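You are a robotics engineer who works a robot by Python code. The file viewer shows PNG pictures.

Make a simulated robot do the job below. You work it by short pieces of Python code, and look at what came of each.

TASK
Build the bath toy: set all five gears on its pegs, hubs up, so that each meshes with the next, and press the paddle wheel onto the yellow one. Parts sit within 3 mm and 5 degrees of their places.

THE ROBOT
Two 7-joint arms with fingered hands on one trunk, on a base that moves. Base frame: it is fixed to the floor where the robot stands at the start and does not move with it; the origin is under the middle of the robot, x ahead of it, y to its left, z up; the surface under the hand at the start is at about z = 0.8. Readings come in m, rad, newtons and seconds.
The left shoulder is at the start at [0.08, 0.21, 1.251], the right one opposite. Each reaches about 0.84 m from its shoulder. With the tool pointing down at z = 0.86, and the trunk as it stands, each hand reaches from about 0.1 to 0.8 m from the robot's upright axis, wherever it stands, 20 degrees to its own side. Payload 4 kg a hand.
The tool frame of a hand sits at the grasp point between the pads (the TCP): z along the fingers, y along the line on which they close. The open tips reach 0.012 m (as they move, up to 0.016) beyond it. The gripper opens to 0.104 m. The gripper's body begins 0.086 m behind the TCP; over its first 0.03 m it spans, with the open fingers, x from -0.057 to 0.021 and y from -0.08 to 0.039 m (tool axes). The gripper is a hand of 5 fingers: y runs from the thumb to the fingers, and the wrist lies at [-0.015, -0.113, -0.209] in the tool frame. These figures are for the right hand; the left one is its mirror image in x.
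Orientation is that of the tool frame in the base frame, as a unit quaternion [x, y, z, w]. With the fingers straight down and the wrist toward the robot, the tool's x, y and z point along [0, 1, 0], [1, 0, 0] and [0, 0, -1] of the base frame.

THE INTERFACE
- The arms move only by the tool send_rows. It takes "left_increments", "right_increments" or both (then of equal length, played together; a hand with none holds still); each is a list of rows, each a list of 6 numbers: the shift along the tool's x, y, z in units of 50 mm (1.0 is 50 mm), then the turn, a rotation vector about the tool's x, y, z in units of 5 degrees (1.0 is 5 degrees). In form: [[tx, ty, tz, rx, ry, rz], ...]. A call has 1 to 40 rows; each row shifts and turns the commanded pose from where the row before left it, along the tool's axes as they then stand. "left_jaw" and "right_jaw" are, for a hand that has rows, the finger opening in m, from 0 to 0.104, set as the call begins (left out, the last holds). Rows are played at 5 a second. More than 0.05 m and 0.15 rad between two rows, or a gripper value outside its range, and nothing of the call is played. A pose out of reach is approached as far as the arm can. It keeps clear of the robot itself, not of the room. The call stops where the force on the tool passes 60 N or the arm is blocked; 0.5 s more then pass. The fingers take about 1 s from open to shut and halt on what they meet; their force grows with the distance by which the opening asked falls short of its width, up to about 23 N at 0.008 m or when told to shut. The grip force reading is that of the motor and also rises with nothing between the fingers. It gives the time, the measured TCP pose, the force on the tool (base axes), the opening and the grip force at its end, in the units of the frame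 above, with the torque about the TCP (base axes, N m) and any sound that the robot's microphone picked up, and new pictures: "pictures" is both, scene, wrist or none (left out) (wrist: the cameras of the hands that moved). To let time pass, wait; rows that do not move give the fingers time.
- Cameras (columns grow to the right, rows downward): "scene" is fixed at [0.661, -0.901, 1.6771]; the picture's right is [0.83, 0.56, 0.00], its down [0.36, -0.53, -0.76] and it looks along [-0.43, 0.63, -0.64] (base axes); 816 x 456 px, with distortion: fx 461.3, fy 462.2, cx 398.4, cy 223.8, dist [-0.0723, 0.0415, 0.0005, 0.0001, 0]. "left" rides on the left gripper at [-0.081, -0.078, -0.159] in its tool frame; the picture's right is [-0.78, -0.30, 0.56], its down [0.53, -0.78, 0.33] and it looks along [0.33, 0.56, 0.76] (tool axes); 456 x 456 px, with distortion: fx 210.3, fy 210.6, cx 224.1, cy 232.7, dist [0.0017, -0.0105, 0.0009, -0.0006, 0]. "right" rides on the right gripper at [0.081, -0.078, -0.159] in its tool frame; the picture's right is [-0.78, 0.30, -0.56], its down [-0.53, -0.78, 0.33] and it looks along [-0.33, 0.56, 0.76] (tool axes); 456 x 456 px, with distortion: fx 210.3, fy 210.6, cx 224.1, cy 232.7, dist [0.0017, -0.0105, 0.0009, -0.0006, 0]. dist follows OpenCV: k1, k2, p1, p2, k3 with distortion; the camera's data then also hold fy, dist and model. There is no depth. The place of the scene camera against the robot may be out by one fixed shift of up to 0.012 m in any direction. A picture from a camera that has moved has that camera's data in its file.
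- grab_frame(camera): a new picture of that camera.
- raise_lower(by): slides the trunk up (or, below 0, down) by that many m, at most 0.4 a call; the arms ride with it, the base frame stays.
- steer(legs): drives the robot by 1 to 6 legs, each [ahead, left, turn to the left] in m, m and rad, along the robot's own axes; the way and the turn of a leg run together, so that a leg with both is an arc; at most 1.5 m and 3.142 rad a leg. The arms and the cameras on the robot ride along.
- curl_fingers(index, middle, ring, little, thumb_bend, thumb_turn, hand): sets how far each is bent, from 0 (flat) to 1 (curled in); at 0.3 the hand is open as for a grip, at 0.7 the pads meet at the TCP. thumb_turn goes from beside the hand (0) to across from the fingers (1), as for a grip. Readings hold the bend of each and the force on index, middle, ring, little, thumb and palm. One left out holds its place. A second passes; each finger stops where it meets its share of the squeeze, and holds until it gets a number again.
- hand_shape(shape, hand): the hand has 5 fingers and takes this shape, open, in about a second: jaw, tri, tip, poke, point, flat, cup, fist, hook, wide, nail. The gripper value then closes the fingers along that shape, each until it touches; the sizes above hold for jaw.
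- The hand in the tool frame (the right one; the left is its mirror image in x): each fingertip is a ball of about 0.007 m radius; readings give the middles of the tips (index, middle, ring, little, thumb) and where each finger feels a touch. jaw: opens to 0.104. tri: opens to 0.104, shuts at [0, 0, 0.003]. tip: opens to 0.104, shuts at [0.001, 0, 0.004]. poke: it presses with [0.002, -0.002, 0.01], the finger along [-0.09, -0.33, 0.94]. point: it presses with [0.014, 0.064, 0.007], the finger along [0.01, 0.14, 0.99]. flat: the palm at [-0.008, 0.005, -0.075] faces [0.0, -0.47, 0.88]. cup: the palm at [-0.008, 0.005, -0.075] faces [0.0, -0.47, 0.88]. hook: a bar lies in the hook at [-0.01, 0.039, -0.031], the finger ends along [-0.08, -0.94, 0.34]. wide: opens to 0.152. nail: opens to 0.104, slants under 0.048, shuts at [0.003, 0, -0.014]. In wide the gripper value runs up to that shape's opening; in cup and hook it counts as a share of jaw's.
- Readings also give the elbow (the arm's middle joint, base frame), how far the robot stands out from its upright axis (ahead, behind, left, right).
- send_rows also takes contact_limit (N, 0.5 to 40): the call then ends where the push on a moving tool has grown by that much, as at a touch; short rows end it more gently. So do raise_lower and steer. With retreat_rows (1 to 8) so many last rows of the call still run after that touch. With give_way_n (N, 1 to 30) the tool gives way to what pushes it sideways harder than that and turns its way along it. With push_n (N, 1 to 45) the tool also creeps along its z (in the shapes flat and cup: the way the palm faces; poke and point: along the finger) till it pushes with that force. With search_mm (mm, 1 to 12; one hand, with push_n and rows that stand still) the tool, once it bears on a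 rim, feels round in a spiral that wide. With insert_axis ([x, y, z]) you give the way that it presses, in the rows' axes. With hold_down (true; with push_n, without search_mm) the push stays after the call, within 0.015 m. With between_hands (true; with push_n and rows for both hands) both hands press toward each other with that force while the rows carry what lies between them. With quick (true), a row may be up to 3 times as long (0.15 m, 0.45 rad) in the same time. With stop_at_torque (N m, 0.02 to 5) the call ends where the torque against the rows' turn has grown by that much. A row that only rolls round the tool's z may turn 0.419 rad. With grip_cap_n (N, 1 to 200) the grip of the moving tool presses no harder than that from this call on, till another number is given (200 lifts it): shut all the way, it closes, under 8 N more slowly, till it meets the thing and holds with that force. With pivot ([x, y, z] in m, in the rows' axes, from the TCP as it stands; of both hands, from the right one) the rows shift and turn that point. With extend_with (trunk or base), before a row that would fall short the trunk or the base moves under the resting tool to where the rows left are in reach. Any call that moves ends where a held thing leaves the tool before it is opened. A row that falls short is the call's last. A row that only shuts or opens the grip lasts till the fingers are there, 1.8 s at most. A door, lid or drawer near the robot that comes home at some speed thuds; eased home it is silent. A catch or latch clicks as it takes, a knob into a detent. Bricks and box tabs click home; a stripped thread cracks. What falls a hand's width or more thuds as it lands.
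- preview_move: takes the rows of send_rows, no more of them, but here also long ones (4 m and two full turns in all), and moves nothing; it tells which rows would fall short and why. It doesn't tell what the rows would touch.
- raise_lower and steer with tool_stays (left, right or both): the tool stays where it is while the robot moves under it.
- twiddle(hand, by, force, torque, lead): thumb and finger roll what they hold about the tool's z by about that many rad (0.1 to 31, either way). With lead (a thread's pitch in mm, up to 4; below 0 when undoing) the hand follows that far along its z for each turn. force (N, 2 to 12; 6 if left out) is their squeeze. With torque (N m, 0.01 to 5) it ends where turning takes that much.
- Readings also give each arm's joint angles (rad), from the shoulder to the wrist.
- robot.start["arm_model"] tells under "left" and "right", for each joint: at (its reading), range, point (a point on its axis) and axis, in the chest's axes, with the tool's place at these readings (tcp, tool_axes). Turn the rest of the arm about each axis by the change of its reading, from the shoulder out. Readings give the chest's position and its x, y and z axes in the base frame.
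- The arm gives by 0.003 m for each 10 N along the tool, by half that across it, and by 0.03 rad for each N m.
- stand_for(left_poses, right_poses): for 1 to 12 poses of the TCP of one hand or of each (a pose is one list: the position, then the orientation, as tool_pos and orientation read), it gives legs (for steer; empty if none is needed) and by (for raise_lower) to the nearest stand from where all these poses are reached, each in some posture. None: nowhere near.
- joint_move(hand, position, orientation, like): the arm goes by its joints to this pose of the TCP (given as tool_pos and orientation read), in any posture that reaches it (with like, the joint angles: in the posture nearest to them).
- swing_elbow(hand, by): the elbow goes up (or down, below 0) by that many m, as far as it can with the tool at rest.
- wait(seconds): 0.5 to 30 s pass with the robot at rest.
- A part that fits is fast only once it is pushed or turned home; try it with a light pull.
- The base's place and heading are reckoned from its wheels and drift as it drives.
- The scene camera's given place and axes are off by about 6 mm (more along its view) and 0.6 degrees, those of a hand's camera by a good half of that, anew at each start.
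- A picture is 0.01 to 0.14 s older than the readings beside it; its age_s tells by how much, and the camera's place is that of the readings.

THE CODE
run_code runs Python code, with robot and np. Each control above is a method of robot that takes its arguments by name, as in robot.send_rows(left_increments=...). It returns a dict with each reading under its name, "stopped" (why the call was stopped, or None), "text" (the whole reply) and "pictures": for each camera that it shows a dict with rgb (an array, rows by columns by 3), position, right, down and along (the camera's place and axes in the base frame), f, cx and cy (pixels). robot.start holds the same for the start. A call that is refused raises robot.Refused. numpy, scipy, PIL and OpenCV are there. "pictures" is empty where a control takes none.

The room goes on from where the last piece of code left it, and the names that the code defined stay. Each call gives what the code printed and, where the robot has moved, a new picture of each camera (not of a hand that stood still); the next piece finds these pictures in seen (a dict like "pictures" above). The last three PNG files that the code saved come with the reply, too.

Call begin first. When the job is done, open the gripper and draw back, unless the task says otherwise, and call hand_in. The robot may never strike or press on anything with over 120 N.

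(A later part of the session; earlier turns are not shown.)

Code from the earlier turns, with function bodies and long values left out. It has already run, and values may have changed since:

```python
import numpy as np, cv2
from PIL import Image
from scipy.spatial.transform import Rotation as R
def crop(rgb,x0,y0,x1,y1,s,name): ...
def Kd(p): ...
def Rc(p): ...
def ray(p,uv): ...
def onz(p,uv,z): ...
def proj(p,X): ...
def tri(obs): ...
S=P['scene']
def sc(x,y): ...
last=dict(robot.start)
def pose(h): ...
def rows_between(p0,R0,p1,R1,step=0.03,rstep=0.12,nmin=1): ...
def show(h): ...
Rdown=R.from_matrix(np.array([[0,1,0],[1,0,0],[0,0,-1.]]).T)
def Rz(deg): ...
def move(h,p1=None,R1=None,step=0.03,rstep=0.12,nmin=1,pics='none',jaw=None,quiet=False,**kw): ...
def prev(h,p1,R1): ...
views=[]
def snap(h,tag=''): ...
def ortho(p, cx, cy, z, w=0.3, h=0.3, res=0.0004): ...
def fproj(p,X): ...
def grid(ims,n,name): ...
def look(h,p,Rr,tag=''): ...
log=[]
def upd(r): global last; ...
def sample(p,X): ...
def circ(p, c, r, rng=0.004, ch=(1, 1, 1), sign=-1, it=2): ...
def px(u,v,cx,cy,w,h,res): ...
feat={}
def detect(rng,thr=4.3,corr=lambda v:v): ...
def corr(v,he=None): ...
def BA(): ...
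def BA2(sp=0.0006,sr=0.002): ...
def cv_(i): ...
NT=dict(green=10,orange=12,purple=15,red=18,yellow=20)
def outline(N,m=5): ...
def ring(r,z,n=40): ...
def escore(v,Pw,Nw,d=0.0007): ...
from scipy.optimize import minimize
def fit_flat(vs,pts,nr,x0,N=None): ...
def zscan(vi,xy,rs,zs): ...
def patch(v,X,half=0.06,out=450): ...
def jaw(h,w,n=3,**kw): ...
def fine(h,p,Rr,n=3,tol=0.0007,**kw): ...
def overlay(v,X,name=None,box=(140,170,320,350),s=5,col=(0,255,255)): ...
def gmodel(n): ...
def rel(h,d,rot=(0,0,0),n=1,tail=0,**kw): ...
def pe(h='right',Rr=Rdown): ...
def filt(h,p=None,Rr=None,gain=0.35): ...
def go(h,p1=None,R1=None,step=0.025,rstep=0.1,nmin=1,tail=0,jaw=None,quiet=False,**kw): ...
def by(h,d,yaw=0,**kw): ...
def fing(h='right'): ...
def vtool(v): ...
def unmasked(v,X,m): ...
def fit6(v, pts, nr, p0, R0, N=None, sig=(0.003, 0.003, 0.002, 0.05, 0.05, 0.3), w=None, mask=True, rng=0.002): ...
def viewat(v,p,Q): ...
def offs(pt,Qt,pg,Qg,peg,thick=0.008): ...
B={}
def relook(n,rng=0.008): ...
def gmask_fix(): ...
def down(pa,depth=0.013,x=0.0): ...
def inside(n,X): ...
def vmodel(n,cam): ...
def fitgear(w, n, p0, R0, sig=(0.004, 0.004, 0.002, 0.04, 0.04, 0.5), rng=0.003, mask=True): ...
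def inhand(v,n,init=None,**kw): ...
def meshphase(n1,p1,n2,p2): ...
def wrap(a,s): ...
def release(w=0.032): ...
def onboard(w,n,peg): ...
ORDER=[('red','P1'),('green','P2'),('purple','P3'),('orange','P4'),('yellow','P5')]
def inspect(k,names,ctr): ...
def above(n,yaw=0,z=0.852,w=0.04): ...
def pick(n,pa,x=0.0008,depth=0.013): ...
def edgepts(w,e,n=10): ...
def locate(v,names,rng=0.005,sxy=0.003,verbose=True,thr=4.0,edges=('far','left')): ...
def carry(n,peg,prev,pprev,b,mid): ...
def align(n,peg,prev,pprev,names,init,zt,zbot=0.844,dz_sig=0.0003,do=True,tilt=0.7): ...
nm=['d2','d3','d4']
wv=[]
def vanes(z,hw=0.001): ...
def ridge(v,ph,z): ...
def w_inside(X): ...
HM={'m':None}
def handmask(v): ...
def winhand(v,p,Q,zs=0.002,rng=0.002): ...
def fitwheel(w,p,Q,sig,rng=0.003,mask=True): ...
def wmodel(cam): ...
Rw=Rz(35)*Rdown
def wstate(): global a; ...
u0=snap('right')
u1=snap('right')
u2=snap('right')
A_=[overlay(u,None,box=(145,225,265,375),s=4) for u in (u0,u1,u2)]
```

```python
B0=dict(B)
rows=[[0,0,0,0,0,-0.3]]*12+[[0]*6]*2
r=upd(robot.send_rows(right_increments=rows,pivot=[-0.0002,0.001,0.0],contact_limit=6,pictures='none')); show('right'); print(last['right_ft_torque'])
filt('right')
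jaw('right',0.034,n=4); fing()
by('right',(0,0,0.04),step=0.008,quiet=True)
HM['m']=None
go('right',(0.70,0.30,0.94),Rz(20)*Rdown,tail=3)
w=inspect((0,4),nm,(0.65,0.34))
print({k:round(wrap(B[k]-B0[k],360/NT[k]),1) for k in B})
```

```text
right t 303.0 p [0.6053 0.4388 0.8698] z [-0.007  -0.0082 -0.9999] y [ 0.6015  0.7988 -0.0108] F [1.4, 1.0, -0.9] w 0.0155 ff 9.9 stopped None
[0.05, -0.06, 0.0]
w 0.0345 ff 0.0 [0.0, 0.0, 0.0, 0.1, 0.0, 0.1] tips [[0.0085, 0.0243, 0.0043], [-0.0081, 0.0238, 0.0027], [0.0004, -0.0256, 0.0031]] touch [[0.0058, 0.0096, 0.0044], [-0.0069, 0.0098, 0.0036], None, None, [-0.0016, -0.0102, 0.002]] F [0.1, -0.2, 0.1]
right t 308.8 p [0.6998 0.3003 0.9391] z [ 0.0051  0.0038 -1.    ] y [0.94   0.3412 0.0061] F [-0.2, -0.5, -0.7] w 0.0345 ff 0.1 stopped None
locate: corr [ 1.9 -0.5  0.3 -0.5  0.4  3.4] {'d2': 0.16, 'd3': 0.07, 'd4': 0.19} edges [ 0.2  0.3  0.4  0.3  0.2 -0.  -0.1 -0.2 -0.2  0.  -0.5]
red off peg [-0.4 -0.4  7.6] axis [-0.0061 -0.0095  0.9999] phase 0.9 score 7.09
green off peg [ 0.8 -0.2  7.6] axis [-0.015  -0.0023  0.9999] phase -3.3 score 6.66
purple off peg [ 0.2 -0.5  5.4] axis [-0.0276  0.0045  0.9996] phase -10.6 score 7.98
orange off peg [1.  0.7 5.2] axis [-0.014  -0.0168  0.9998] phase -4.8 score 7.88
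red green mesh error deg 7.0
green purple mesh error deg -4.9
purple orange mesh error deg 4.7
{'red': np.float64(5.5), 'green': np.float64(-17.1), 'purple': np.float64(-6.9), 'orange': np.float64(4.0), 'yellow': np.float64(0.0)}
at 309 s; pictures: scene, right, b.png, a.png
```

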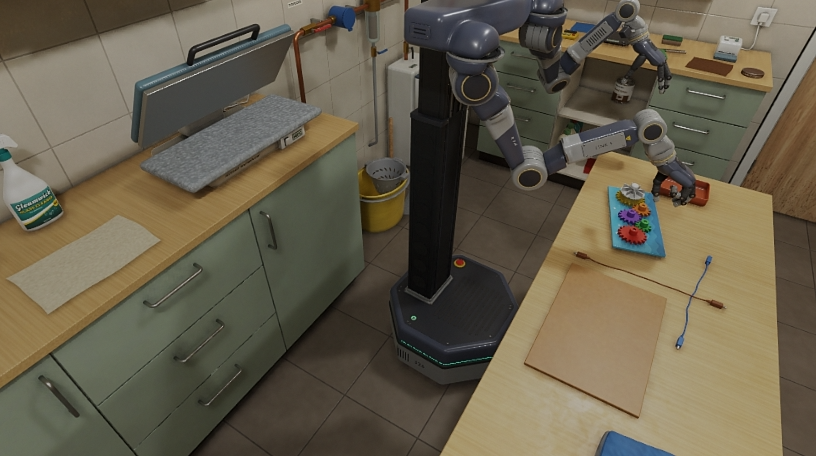

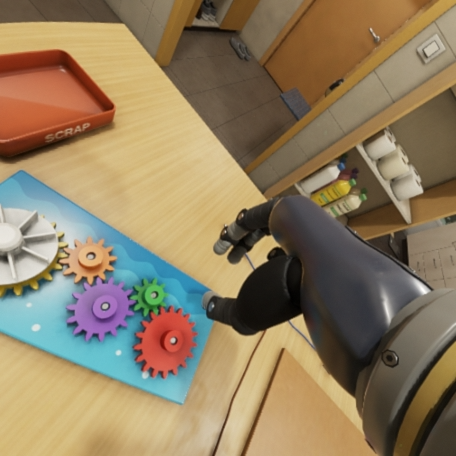

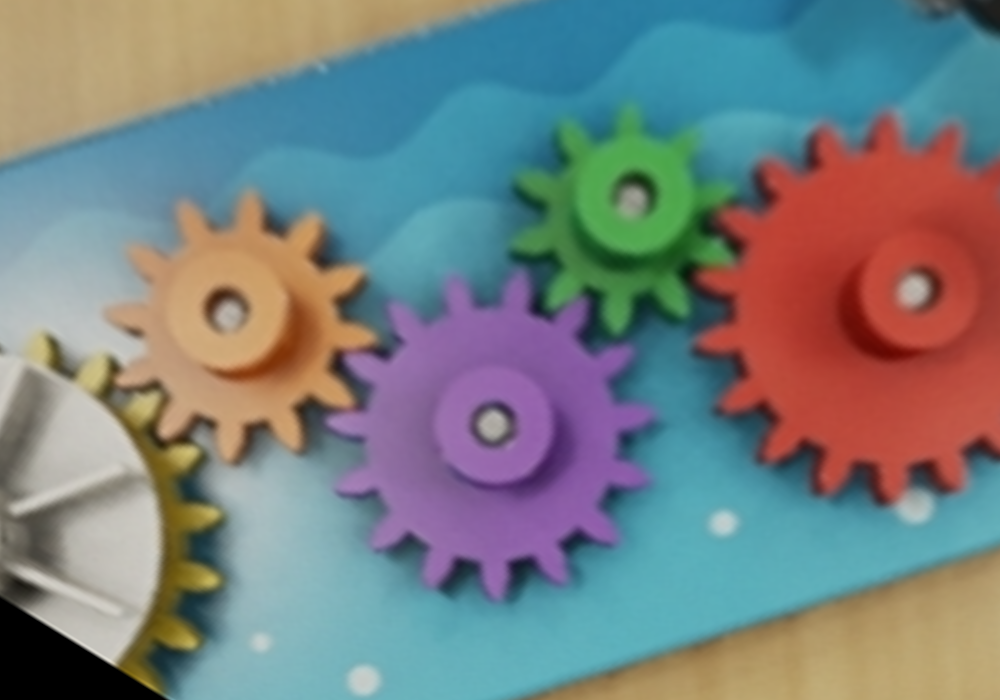

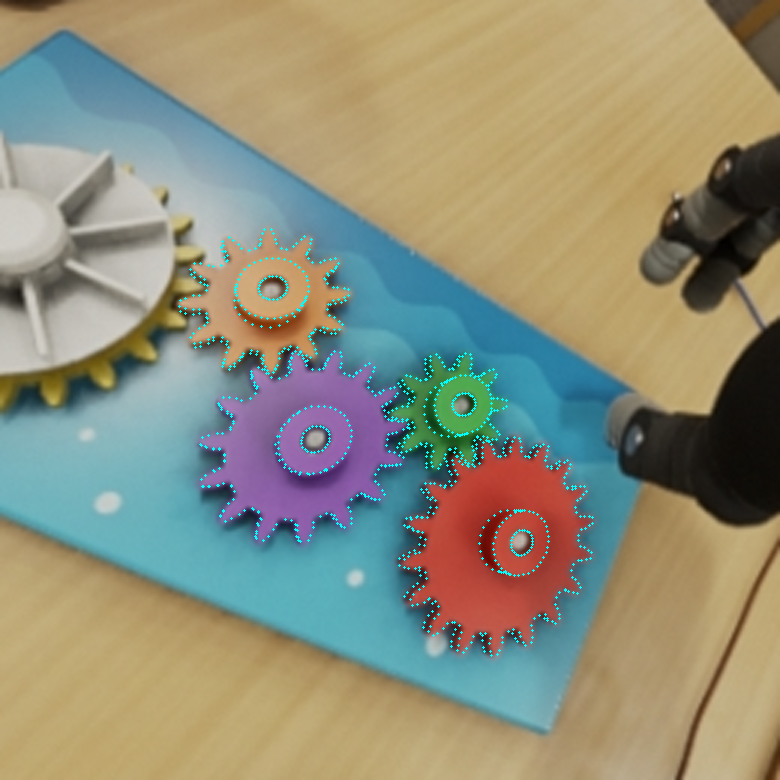

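```python
fv=[]
for p_,Rr in [((0.68,0.39,0.95),Rz(20)*Rdown),((0.60,0.33,0.94),R.from_euler('y',-25,degrees=True)*Rz(25)*Rdown),((0.63,0.23,0.93),Rz(55)*R.from_euler('y',-25,degrees=True)*Rdown)]:
    go('right',p_,Rr,tail=3); fv.append(snap('right','final'))
FW=[]
for v in fv:
    pt,Qt=locate(v,nm); FW.append(viewat(v,pt,Qt))
grid([patch(w,[0.62,0.42,0.835],0.075,650) for w in FW[1:]],2,'a.png')
grid([w['rgb'] for w in FW],3,'b.png')
```

```text
right t 310.3 p [0.6835 0.3887 0.9509] z [-0.0007 -0.0044 -1.    ] y [ 0.94    0.3412 -0.0021] F [-0.3, 0.0, 0.0] w 0.0345 ff 0.0 stopped None
right t 312.0 p [0.6005 0.3295 0.9404] z [ 0.4225 -0.005  -0.9063] y [0.8213 0.4251 0.3806] F [-0.1, -0.3, -0.1] w 0.0345 ff 0.0 stopped None
right t 313.9 p [0.63   0.2304 0.93  ] z [ 0.2426  0.3495 -0.905 ] y [0.5169 0.7428 0.4255] F [-0.3, -0.4, 0.3] w 0.0345 ff 0.0 stopped None
locate: corr [ 0.9 -0.  -1.  -0.5 -0.6  2. ] {'d2': 0.04, 'd3': 0.09, 'd4': 0.16} edges [ 0.6  0.3  0.1 -0.  -0.1  0.1 -0.1 -0.1  0.2  0.7]
locate: corr [ 2.7 -0.   0.7  1.2  3.   4.9] {'d2': 0.1, 'd3': 0.04, 'd4': 0.13} edges [-0.1 -0.   0.1  0.3  0.1  0.1  0.2  0.3 -0.2 -0.3 -0.2 -0.2 -0.1 -0.2 -0.1 -0.1]
locate: corr [ 2.3 -0.5  0.2  0.8 -0.2  6.9] {'d2': 0.12, 'd3': 0.17, 'd4': 0.42} edges [-0.3  0.5  0.3 -0.1 -0.1 -0.1 -0.1 -0.1 -0.5 -0.4 -0.2  0.1]
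at 314 s; pictures: scene, right, a.png, b.png
```

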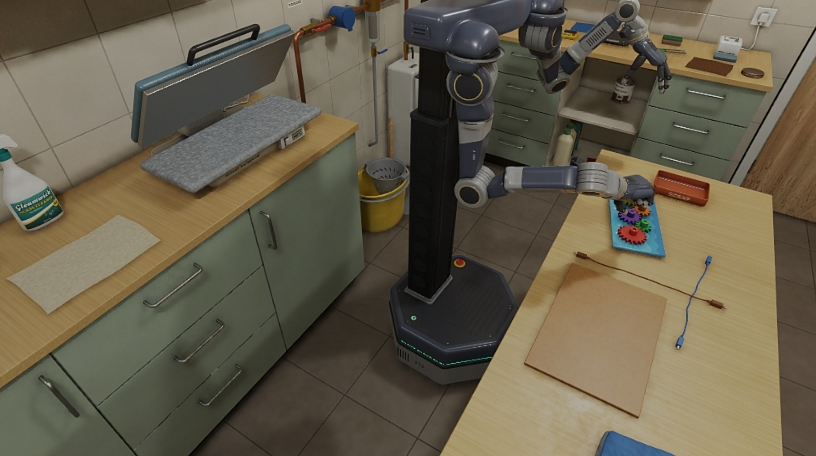

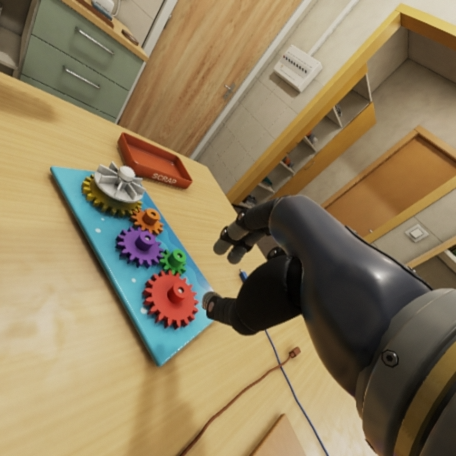

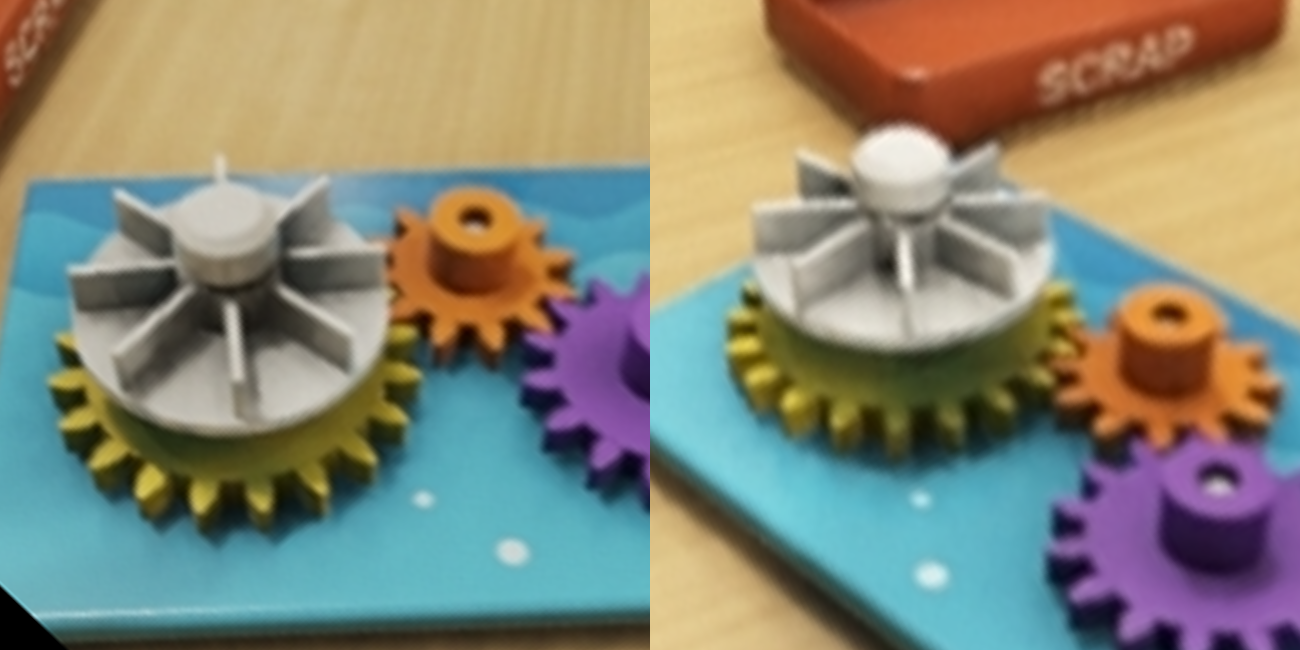

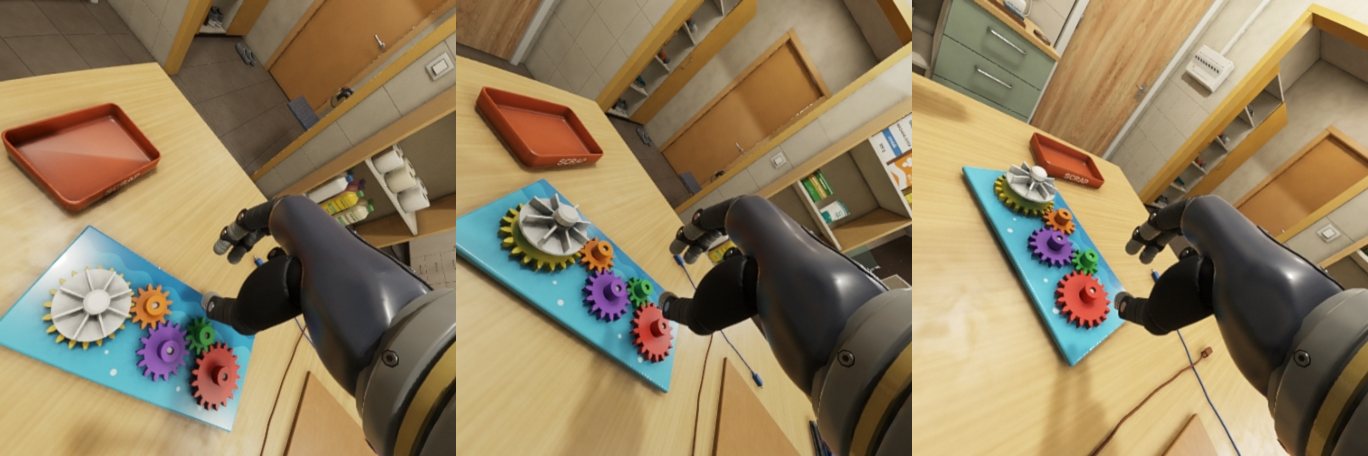

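```python
for n,pg_ in ORDER:
    x,s=fit_flat(FW,*outline(NT[n]),[*feat[pg_]['X'][:2],0.8268],NT[n]); print(n,(x[:3]-feat[pg_]['X']*1000).round(1),round(x[3],1),round(s,1))
    if n=='yellow': yx=x
def wheelfit(vs,c0,z0):
    def rs(y):
        P_,N_=vanes(y[2]/1000,0); P_=Rz(y[3]).apply(P_)+[y[0]/1000,y[1]/1000,0]; N_=Rz(y[3]).apply(N_)
        return -np.mean([(sample(w,P_)[0]-sample(w,P_+N_*0.002)[0]).mean() for w in vs])
    y0=min(([c0[0],c0[1],z,ph] for z in np.arange(z0-5,z0+5,1.) for ph in np.arange(0,45,1.5)),key=rs)
    return minimize(rs,y0,method='Nelder-Mead',options=dict(initial_simplex=np.array(y0)+np.r_[np.zeros((1,4)),np.eye(4)])).x
y=wheelfit(FW,yx,858); print('wheel vanes now',y-np.r_[yx[:3],0])
y0=wheelfit([cv_(i) for i in (6,9,10,11)]+[corr(wv[1])],(612.6,-94),825.5); print('vanes on mat',y0,'above gear face',y0[2]-818.85)
for n,pg_ in [('orange','P4'),('purple','P3')]:
    x,s=fit_flat(FW,*ring(0.0043,0,30),[*feat[pg_]['X'][:2],0.843]); print(n,'hub top',x[2])
w0=corr(views[0]); 
for n in ('P1','P2','P3','P4'):
    c_,s,ok=circ(w0,feat[n]['X']+[0.0455,-0.026,0],0.009,0.005,(1,0,0),-1); print(n,'shift',((feat[n]['X']-c_)*1000).round(1),np.linalg.norm(feat[n]['X']-c_).round(4),round(s,1))
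```

```text
red [-0.5 -0.3  8.6] 0.7 8.1
green [ 0.3 -0.1  9.1] 32.3 6.3
purple [-0.4 -0.4  8.8] 13.5 8.0
orange [ 0.3 -0.   9.4] 24.6 7.6
yellow [ 0.2 -0.2  9.1] 7.9 7.2
wheel vanes now [-0.1358 -0.0123 32.3138 21.7529]
vanes on mat [613.2821 -94.5999 825.0263   5.2441] above gear face 6.17629749544119
orange hub top 844.7508005880222
purple hub top 843.9792978377726
P1 shift [-47.3  26.5   0. ] 0.0542 4.7
P2 shift [-46.5  26.6   0. ] 0.0536 5.5
P3 shift [-46.   27.3   0. ] 0.0535 6.4
P4 shift [-45.3  27.1   0. ] 0.0528 5.7
at 314 s; pictures: none, as the robot has not moved
```

```python
Rp=Rz(17.5)*Rdown; nin=np.array([np.cos(np.radians(17.5)),np.sin(np.radians(17.5)),0])
go('right',(0.52,0.29,0.95),Rp,tail=1)
r=upd(robot.hand_shape(shape='point',hand='right')); print(r['right_fingertips'])
tip=np.array(r['right_fingertips'][0]); mid=np.array([0.577,0.335,0])
def tcp_for(tipw): return np.array(tipw)-Rp.apply(tip)
go('right',tcp_for(mid-0.02*nin+[0,0,0.84]),Rp,step=0.015,tail=2)
v=snap('right'); overlay(v,None,'a.png',box=(130,150,330,350),s=4);
```

```text
right t 316.7 p [0.5198 0.2893 0.9507] z [ 0.0032 -0.0024 -1.    ] y [0.9542 0.2991 0.0024] F [0.2, -0.5, 0.2] w 0.0345 ff 0.1 stopped None
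[[0.0141, 0.0644, -0.0004], [-0.0091, -0.0074, -0.0549], [-0.025, -0.0111, -0.0571], [-0.0371, -0.0109, -0.0629], [0.018, 0.0318, -0.0262]]
right t 320.9 p [0.5016 0.2963 0.839 ] z [ 0.0032 -0.0024 -1.    ] y [0.9542 0.2991 0.0024] F [0.4, 0.1, 0.2] w 0.0959 ff 0.0 stopped None
at 321 s; pictures: scene, right, a.png
```

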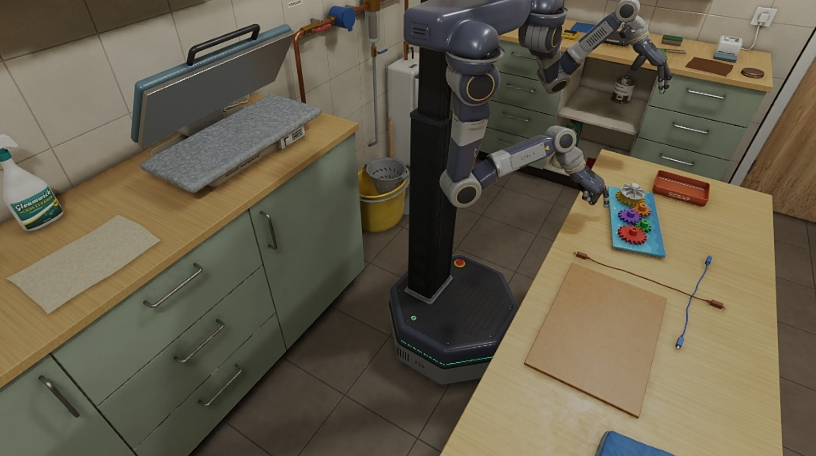

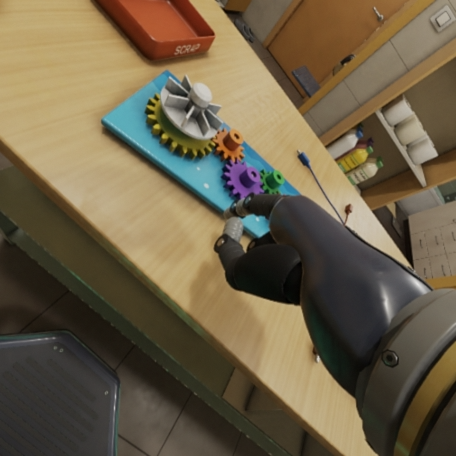

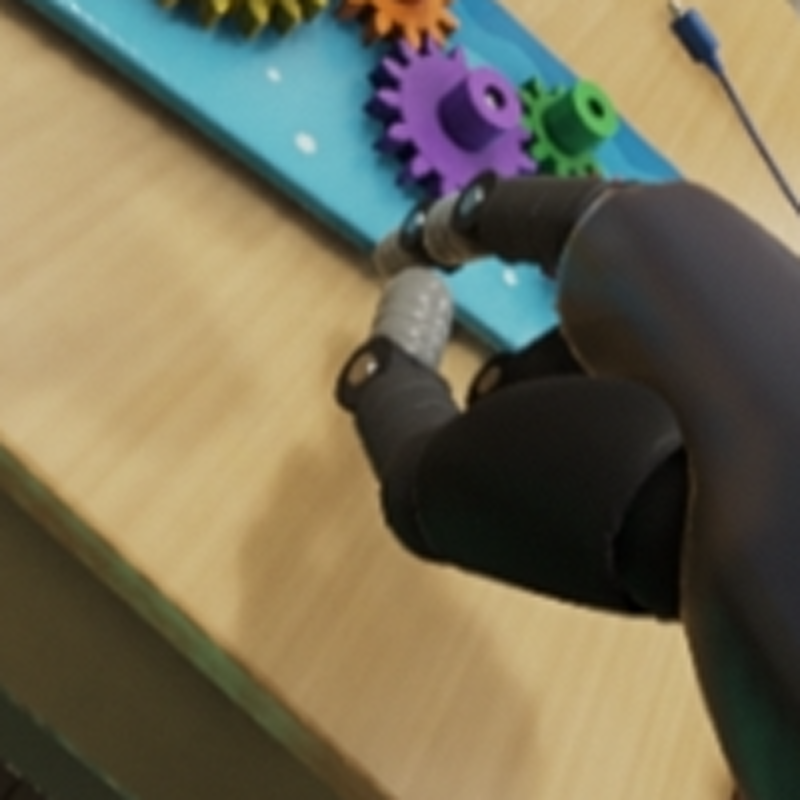

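```python
by('right',(0,0,-0.018),step=0.004,contact_limit=2.5,quiet=True)
by('right',(0,0,-0.014),step=0.001,contact_limit=2.0); print(last.get('right_touch'))
by('right',(0,0,0.002),tail=1)
for k in range(3):
    r=by('right',nin*0.011,step=0.0015,contact_limit=6); print(last['right_finger forces'],last.get('right_touch'))
    if r['stopped'] or np.linalg.norm(last['right_ft_force'])>6: break
v=snap('right'); overlay(v,None,'a.png',box=(80,50,330,300),s=3);
```

```text
right t 325.5 p [0.5003 0.2945 0.8074] z [ 0.0032 -0.0024 -1.    ] y [0.9542 0.2991 0.0024] F [0.2, -0.6, -0.1] w 0.0959 ff 0.0 stopped None
[[0.0058, 0.0096, 0.0044], [-0.0069, 0.0098, 0.0036], None, None, [-0.0016, -0.0102, 0.002]]
right t 326.0 p [0.5021 0.297  0.809 ] z [ 0.0032 -0.0024 -1.    ] y [0.9542 0.2991 0.0024] F [-0.5, -0.1, -0.4] w 0.0959 ff 0.1 stopped None
right t 328.0 p [0.5115 0.2987 0.8107] z [ 0.0032 -0.0024 -1.    ] y [0.9542 0.2991 0.0024] F [0.3, 0.4, 0.1] w 0.0959 ff 0.0 stopped None
[0.0, 0.0, 0.1, 0.1, 0.0, 0.0] [[0.0058, 0.0096, 0.0044], [-0.0069, 0.0098, 0.0036], None, None, [-0.0016, -0.0102, 0.002]]
right t 330.1 p [0.5226 0.3037 0.8092] z [ 0.0016 -0.0012 -1.    ] y [0.9542 0.2991 0.0012] F [-2.0, -0.3, -0.4] w 0.0959 ff 0.0 stopped None
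[2.4, 0.0, 0.0, 0.0, 0.0, 0.1] [[0.0098, 0.0689, -0.0027], None, None, None, None]
right t 332.0 p [0.5324 0.3056 0.8105] z [ 0.0044 -0.0008 -1.    ] y [0.9542 0.2991 0.004 ] F [-3.4, -0.7, 0.1] w 0.0 ff 0.1 stopped None
[3.3, 0.1, 0.1, 0.0, 0.0, 0.0] [[0.0108, 0.0687, -0.003], None, None, None, None]
at 332 s; pictures: scene, right, a.png
```

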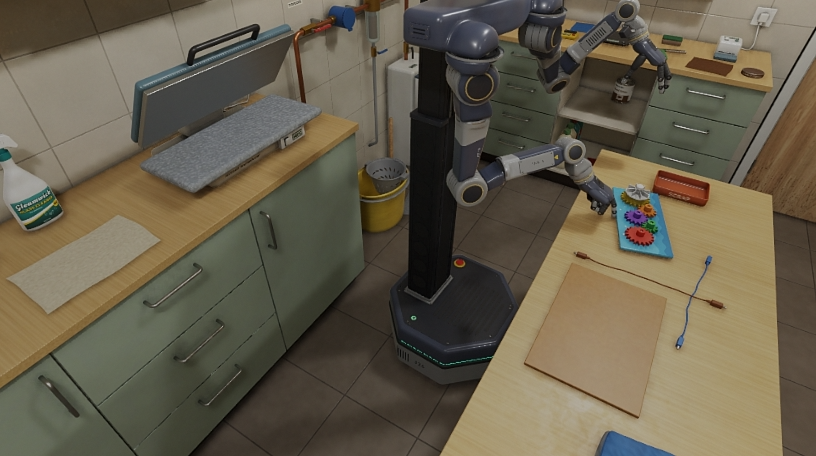

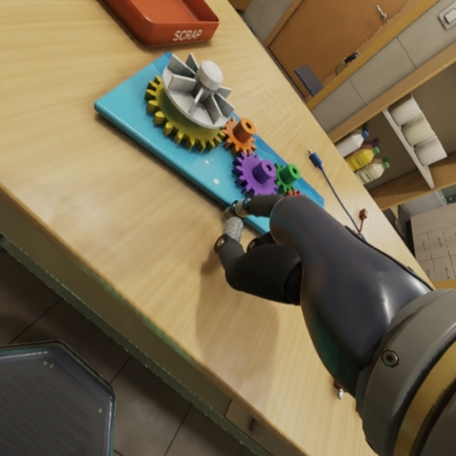

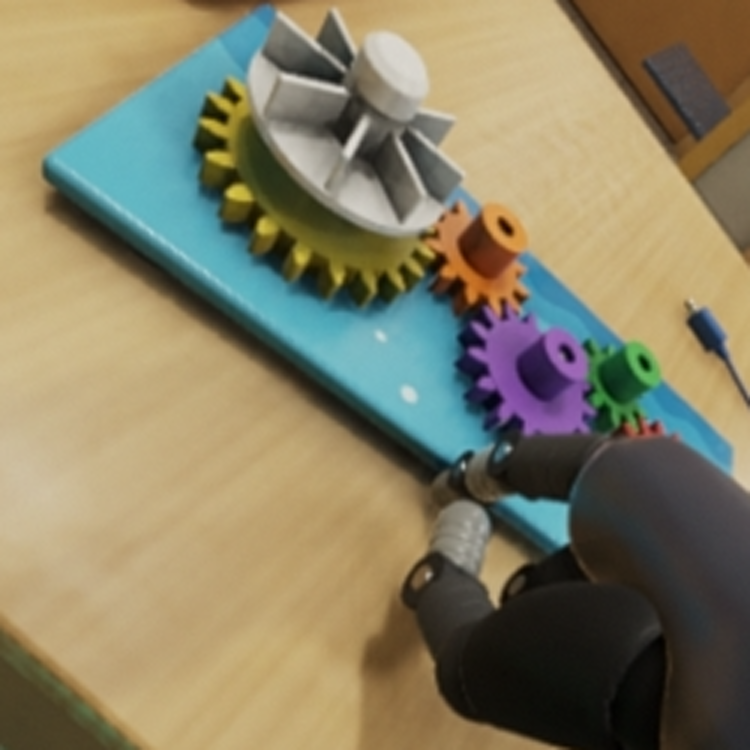

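```python
by('right',-nin*0.02,step=0.005,quiet=True)
by('right',(0,0,0.15),step=0.02,quiet=True)
upd(robot.hand_shape(shape='jaw',hand='right')); jaw('right',0.104)
fv=[]
for p_,Rr in [((0.60,0.32,0.97),Rz(25)*Rdown),((0.72,0.33,0.97),Rz(20)*Rdown)]:
    go('right',p_,Rr,tail=3); fv.append(snap('right','final'))
FW=[corr(v) for v in fv]; C={}
for n,pg_ in ORDER[:4]:
    c_=circ(FW[1],feat[pg_]['X']+[0.019,0.006,0.0245],0.0043,0.008,(1,1,1),1)[0]
    x,s=fit_flat(FW,*outline(NT[n]),[*c_[:2],0.8275],NT[n]); C[n]=x
    print(n,x.round(1),round(s,1),'from start',np.linalg.norm(x[:2]-(feat[pg_]['X'][:2]*1000-[-46.3,26.9])).round(1))
Image.fromarray(ortho(FW[1],0.663,0.362,0.8275,0.38,0.24,0.0003)).save('a.png')
```

```text
right t 338.8 p [0.6012 0.3214 0.9697] z [-0.0051  0.0032 -1.    ] y [ 0.9058  0.4237 -0.0032] F [0.5, -0.3, 0.4] w 0.0986 ff 0.1 stopped None
right t 340.5 p [0.7196 0.331  0.9683] z [-0.01   -0.0004 -1.    ] y [ 0.9375  0.348  -0.0095] F [0.0, 0.5, 0.1] w 0.0986 ff 0.1 stopped None
red [676.7 268.  825.    2.9] 7.2 from start 43.7
green [693.6 320.7 826.5   2.7] 5.7 from start 43.0
purple [649.8 348.3 824.9  14.2] 7.9 from start 44.7
orange [670.1 398.9 825.1  27.6] 8.2 from start 45.6
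at 341 s; pictures: scene, right, a.png
```

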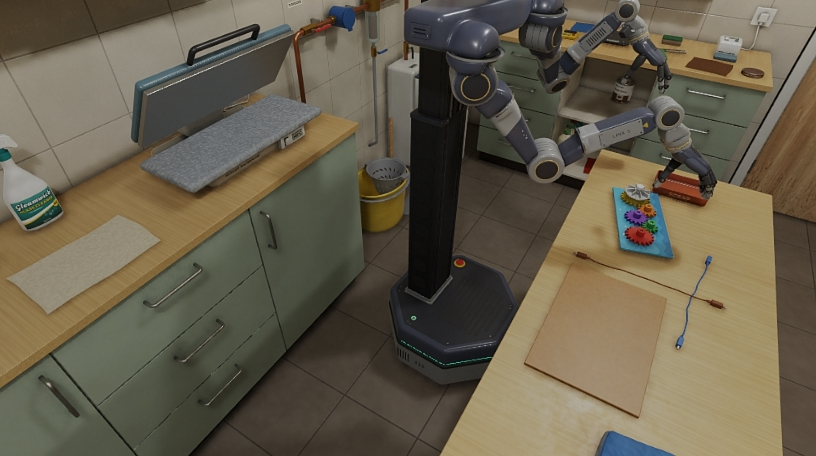

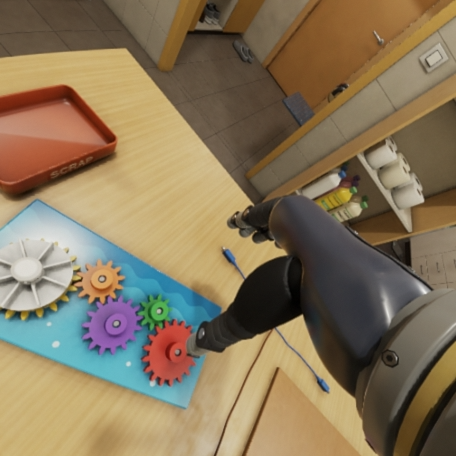

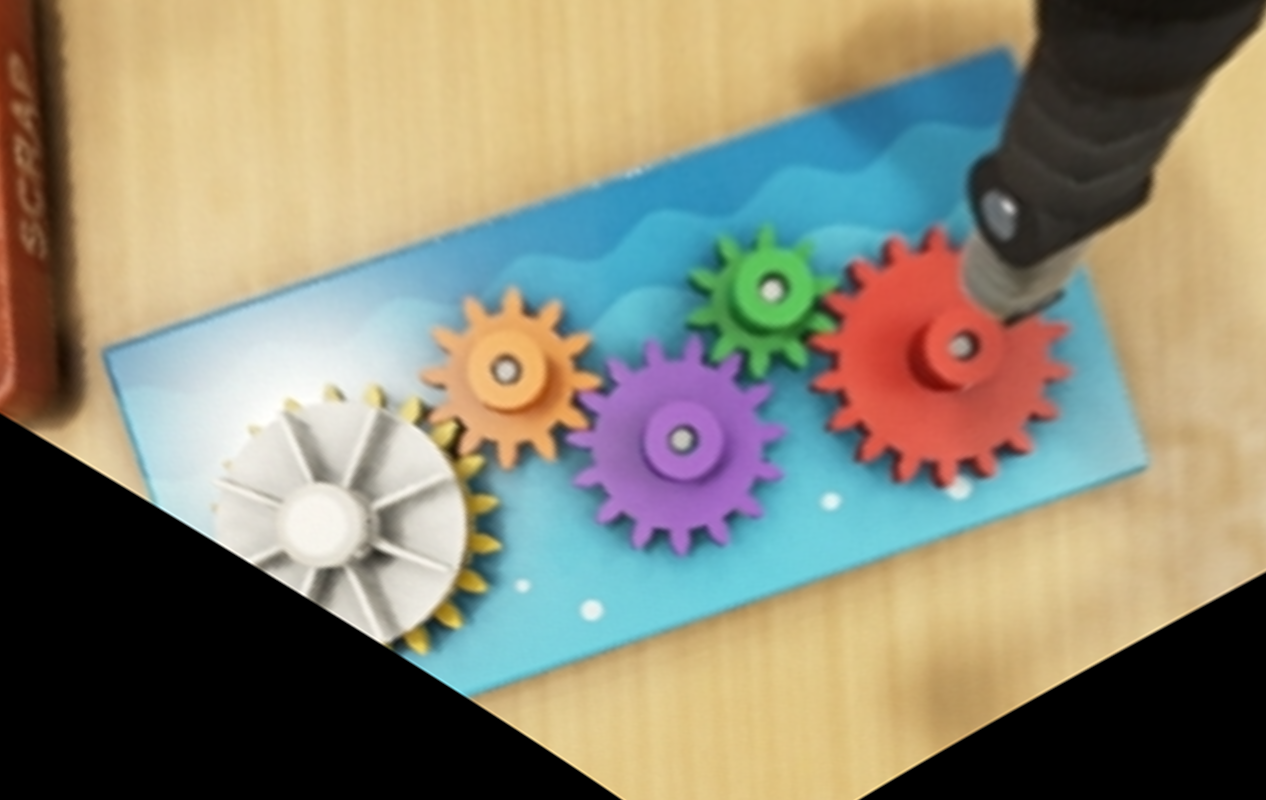

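```python
go('right',(0.60,0.12,1.10),Rdown,tail=2)
upd(robot.wait(seconds=1))
s1=snap('scene')
def cr(rgb): return cv2.resize(np.asarray(rgb).astype(np.uint8)[150:456,500:790],None,fx=2.4,fy=2.4,interpolation=cv2.INTER_CUBIC)
grid([cr(S['rgb']),cr(s1['rgb'])],2,'a.png')
print([ (l['time'],[x for x in l['text'].split('\n') if 'heard' in x]) for l in log if 'heard' in l.get('text','')])
```

```text
right t 343.6 p [0.6011 0.1201 1.1003] z [-0.      0.0028 -1.    ] y [1.     0.0028 0.    ] F [0.1, 0.5, -0.3] w 0.0986 ff 0.0 stopped None
[(282.4, ['heard: snap'])]
at 345 s; pictures: scene, right, a.png
```

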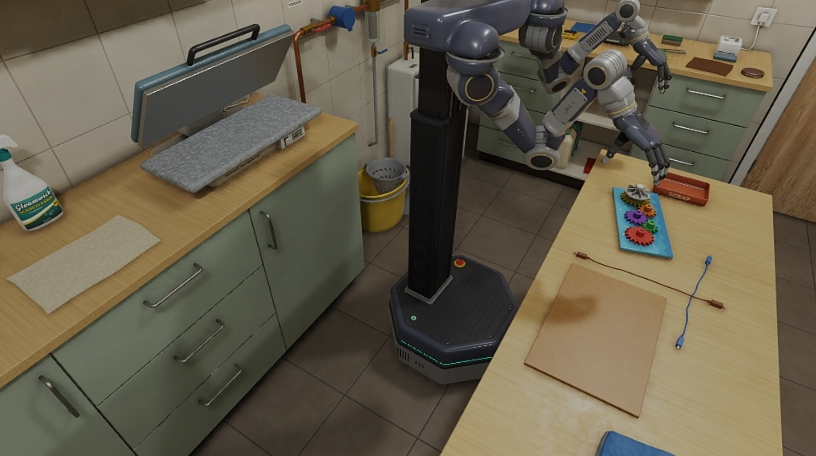

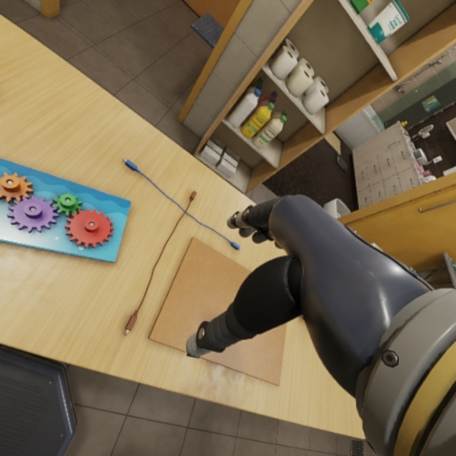

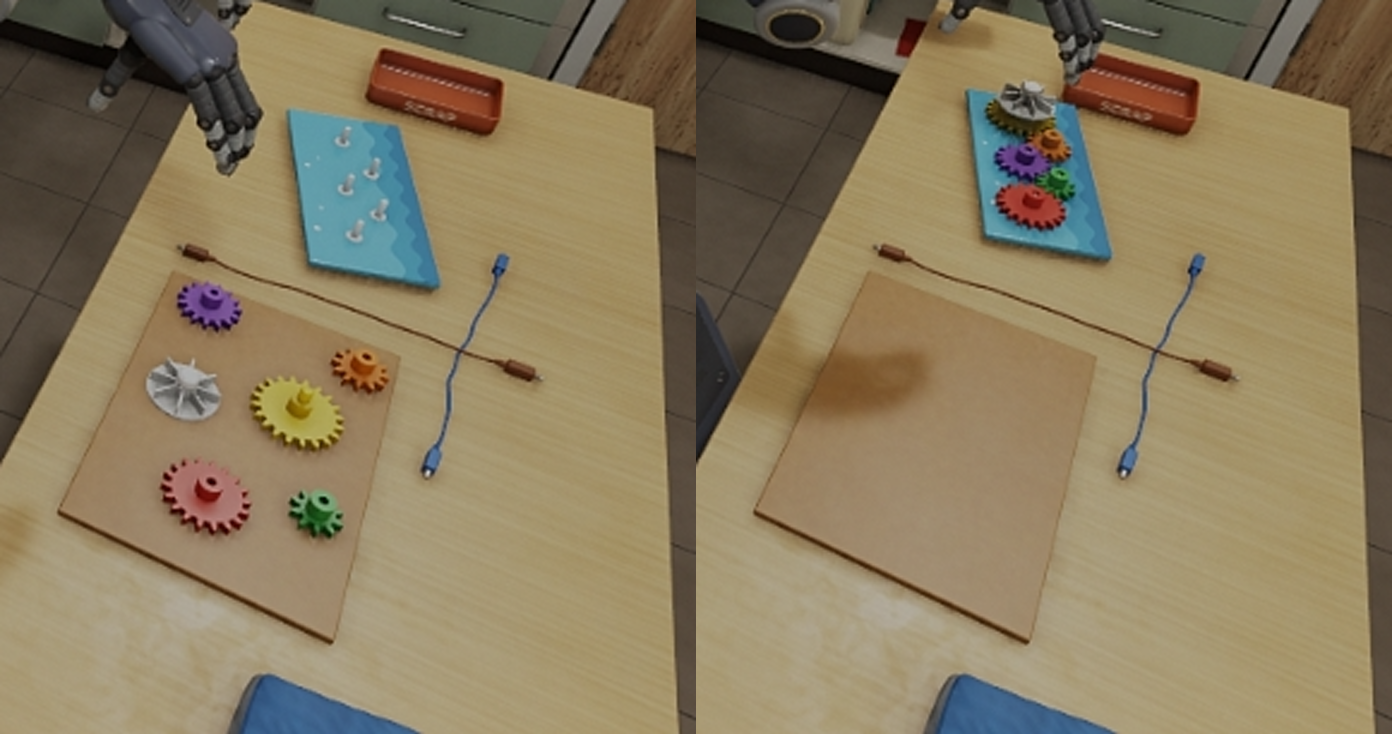

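Request:
hand_in()

```text
Handed in.
```

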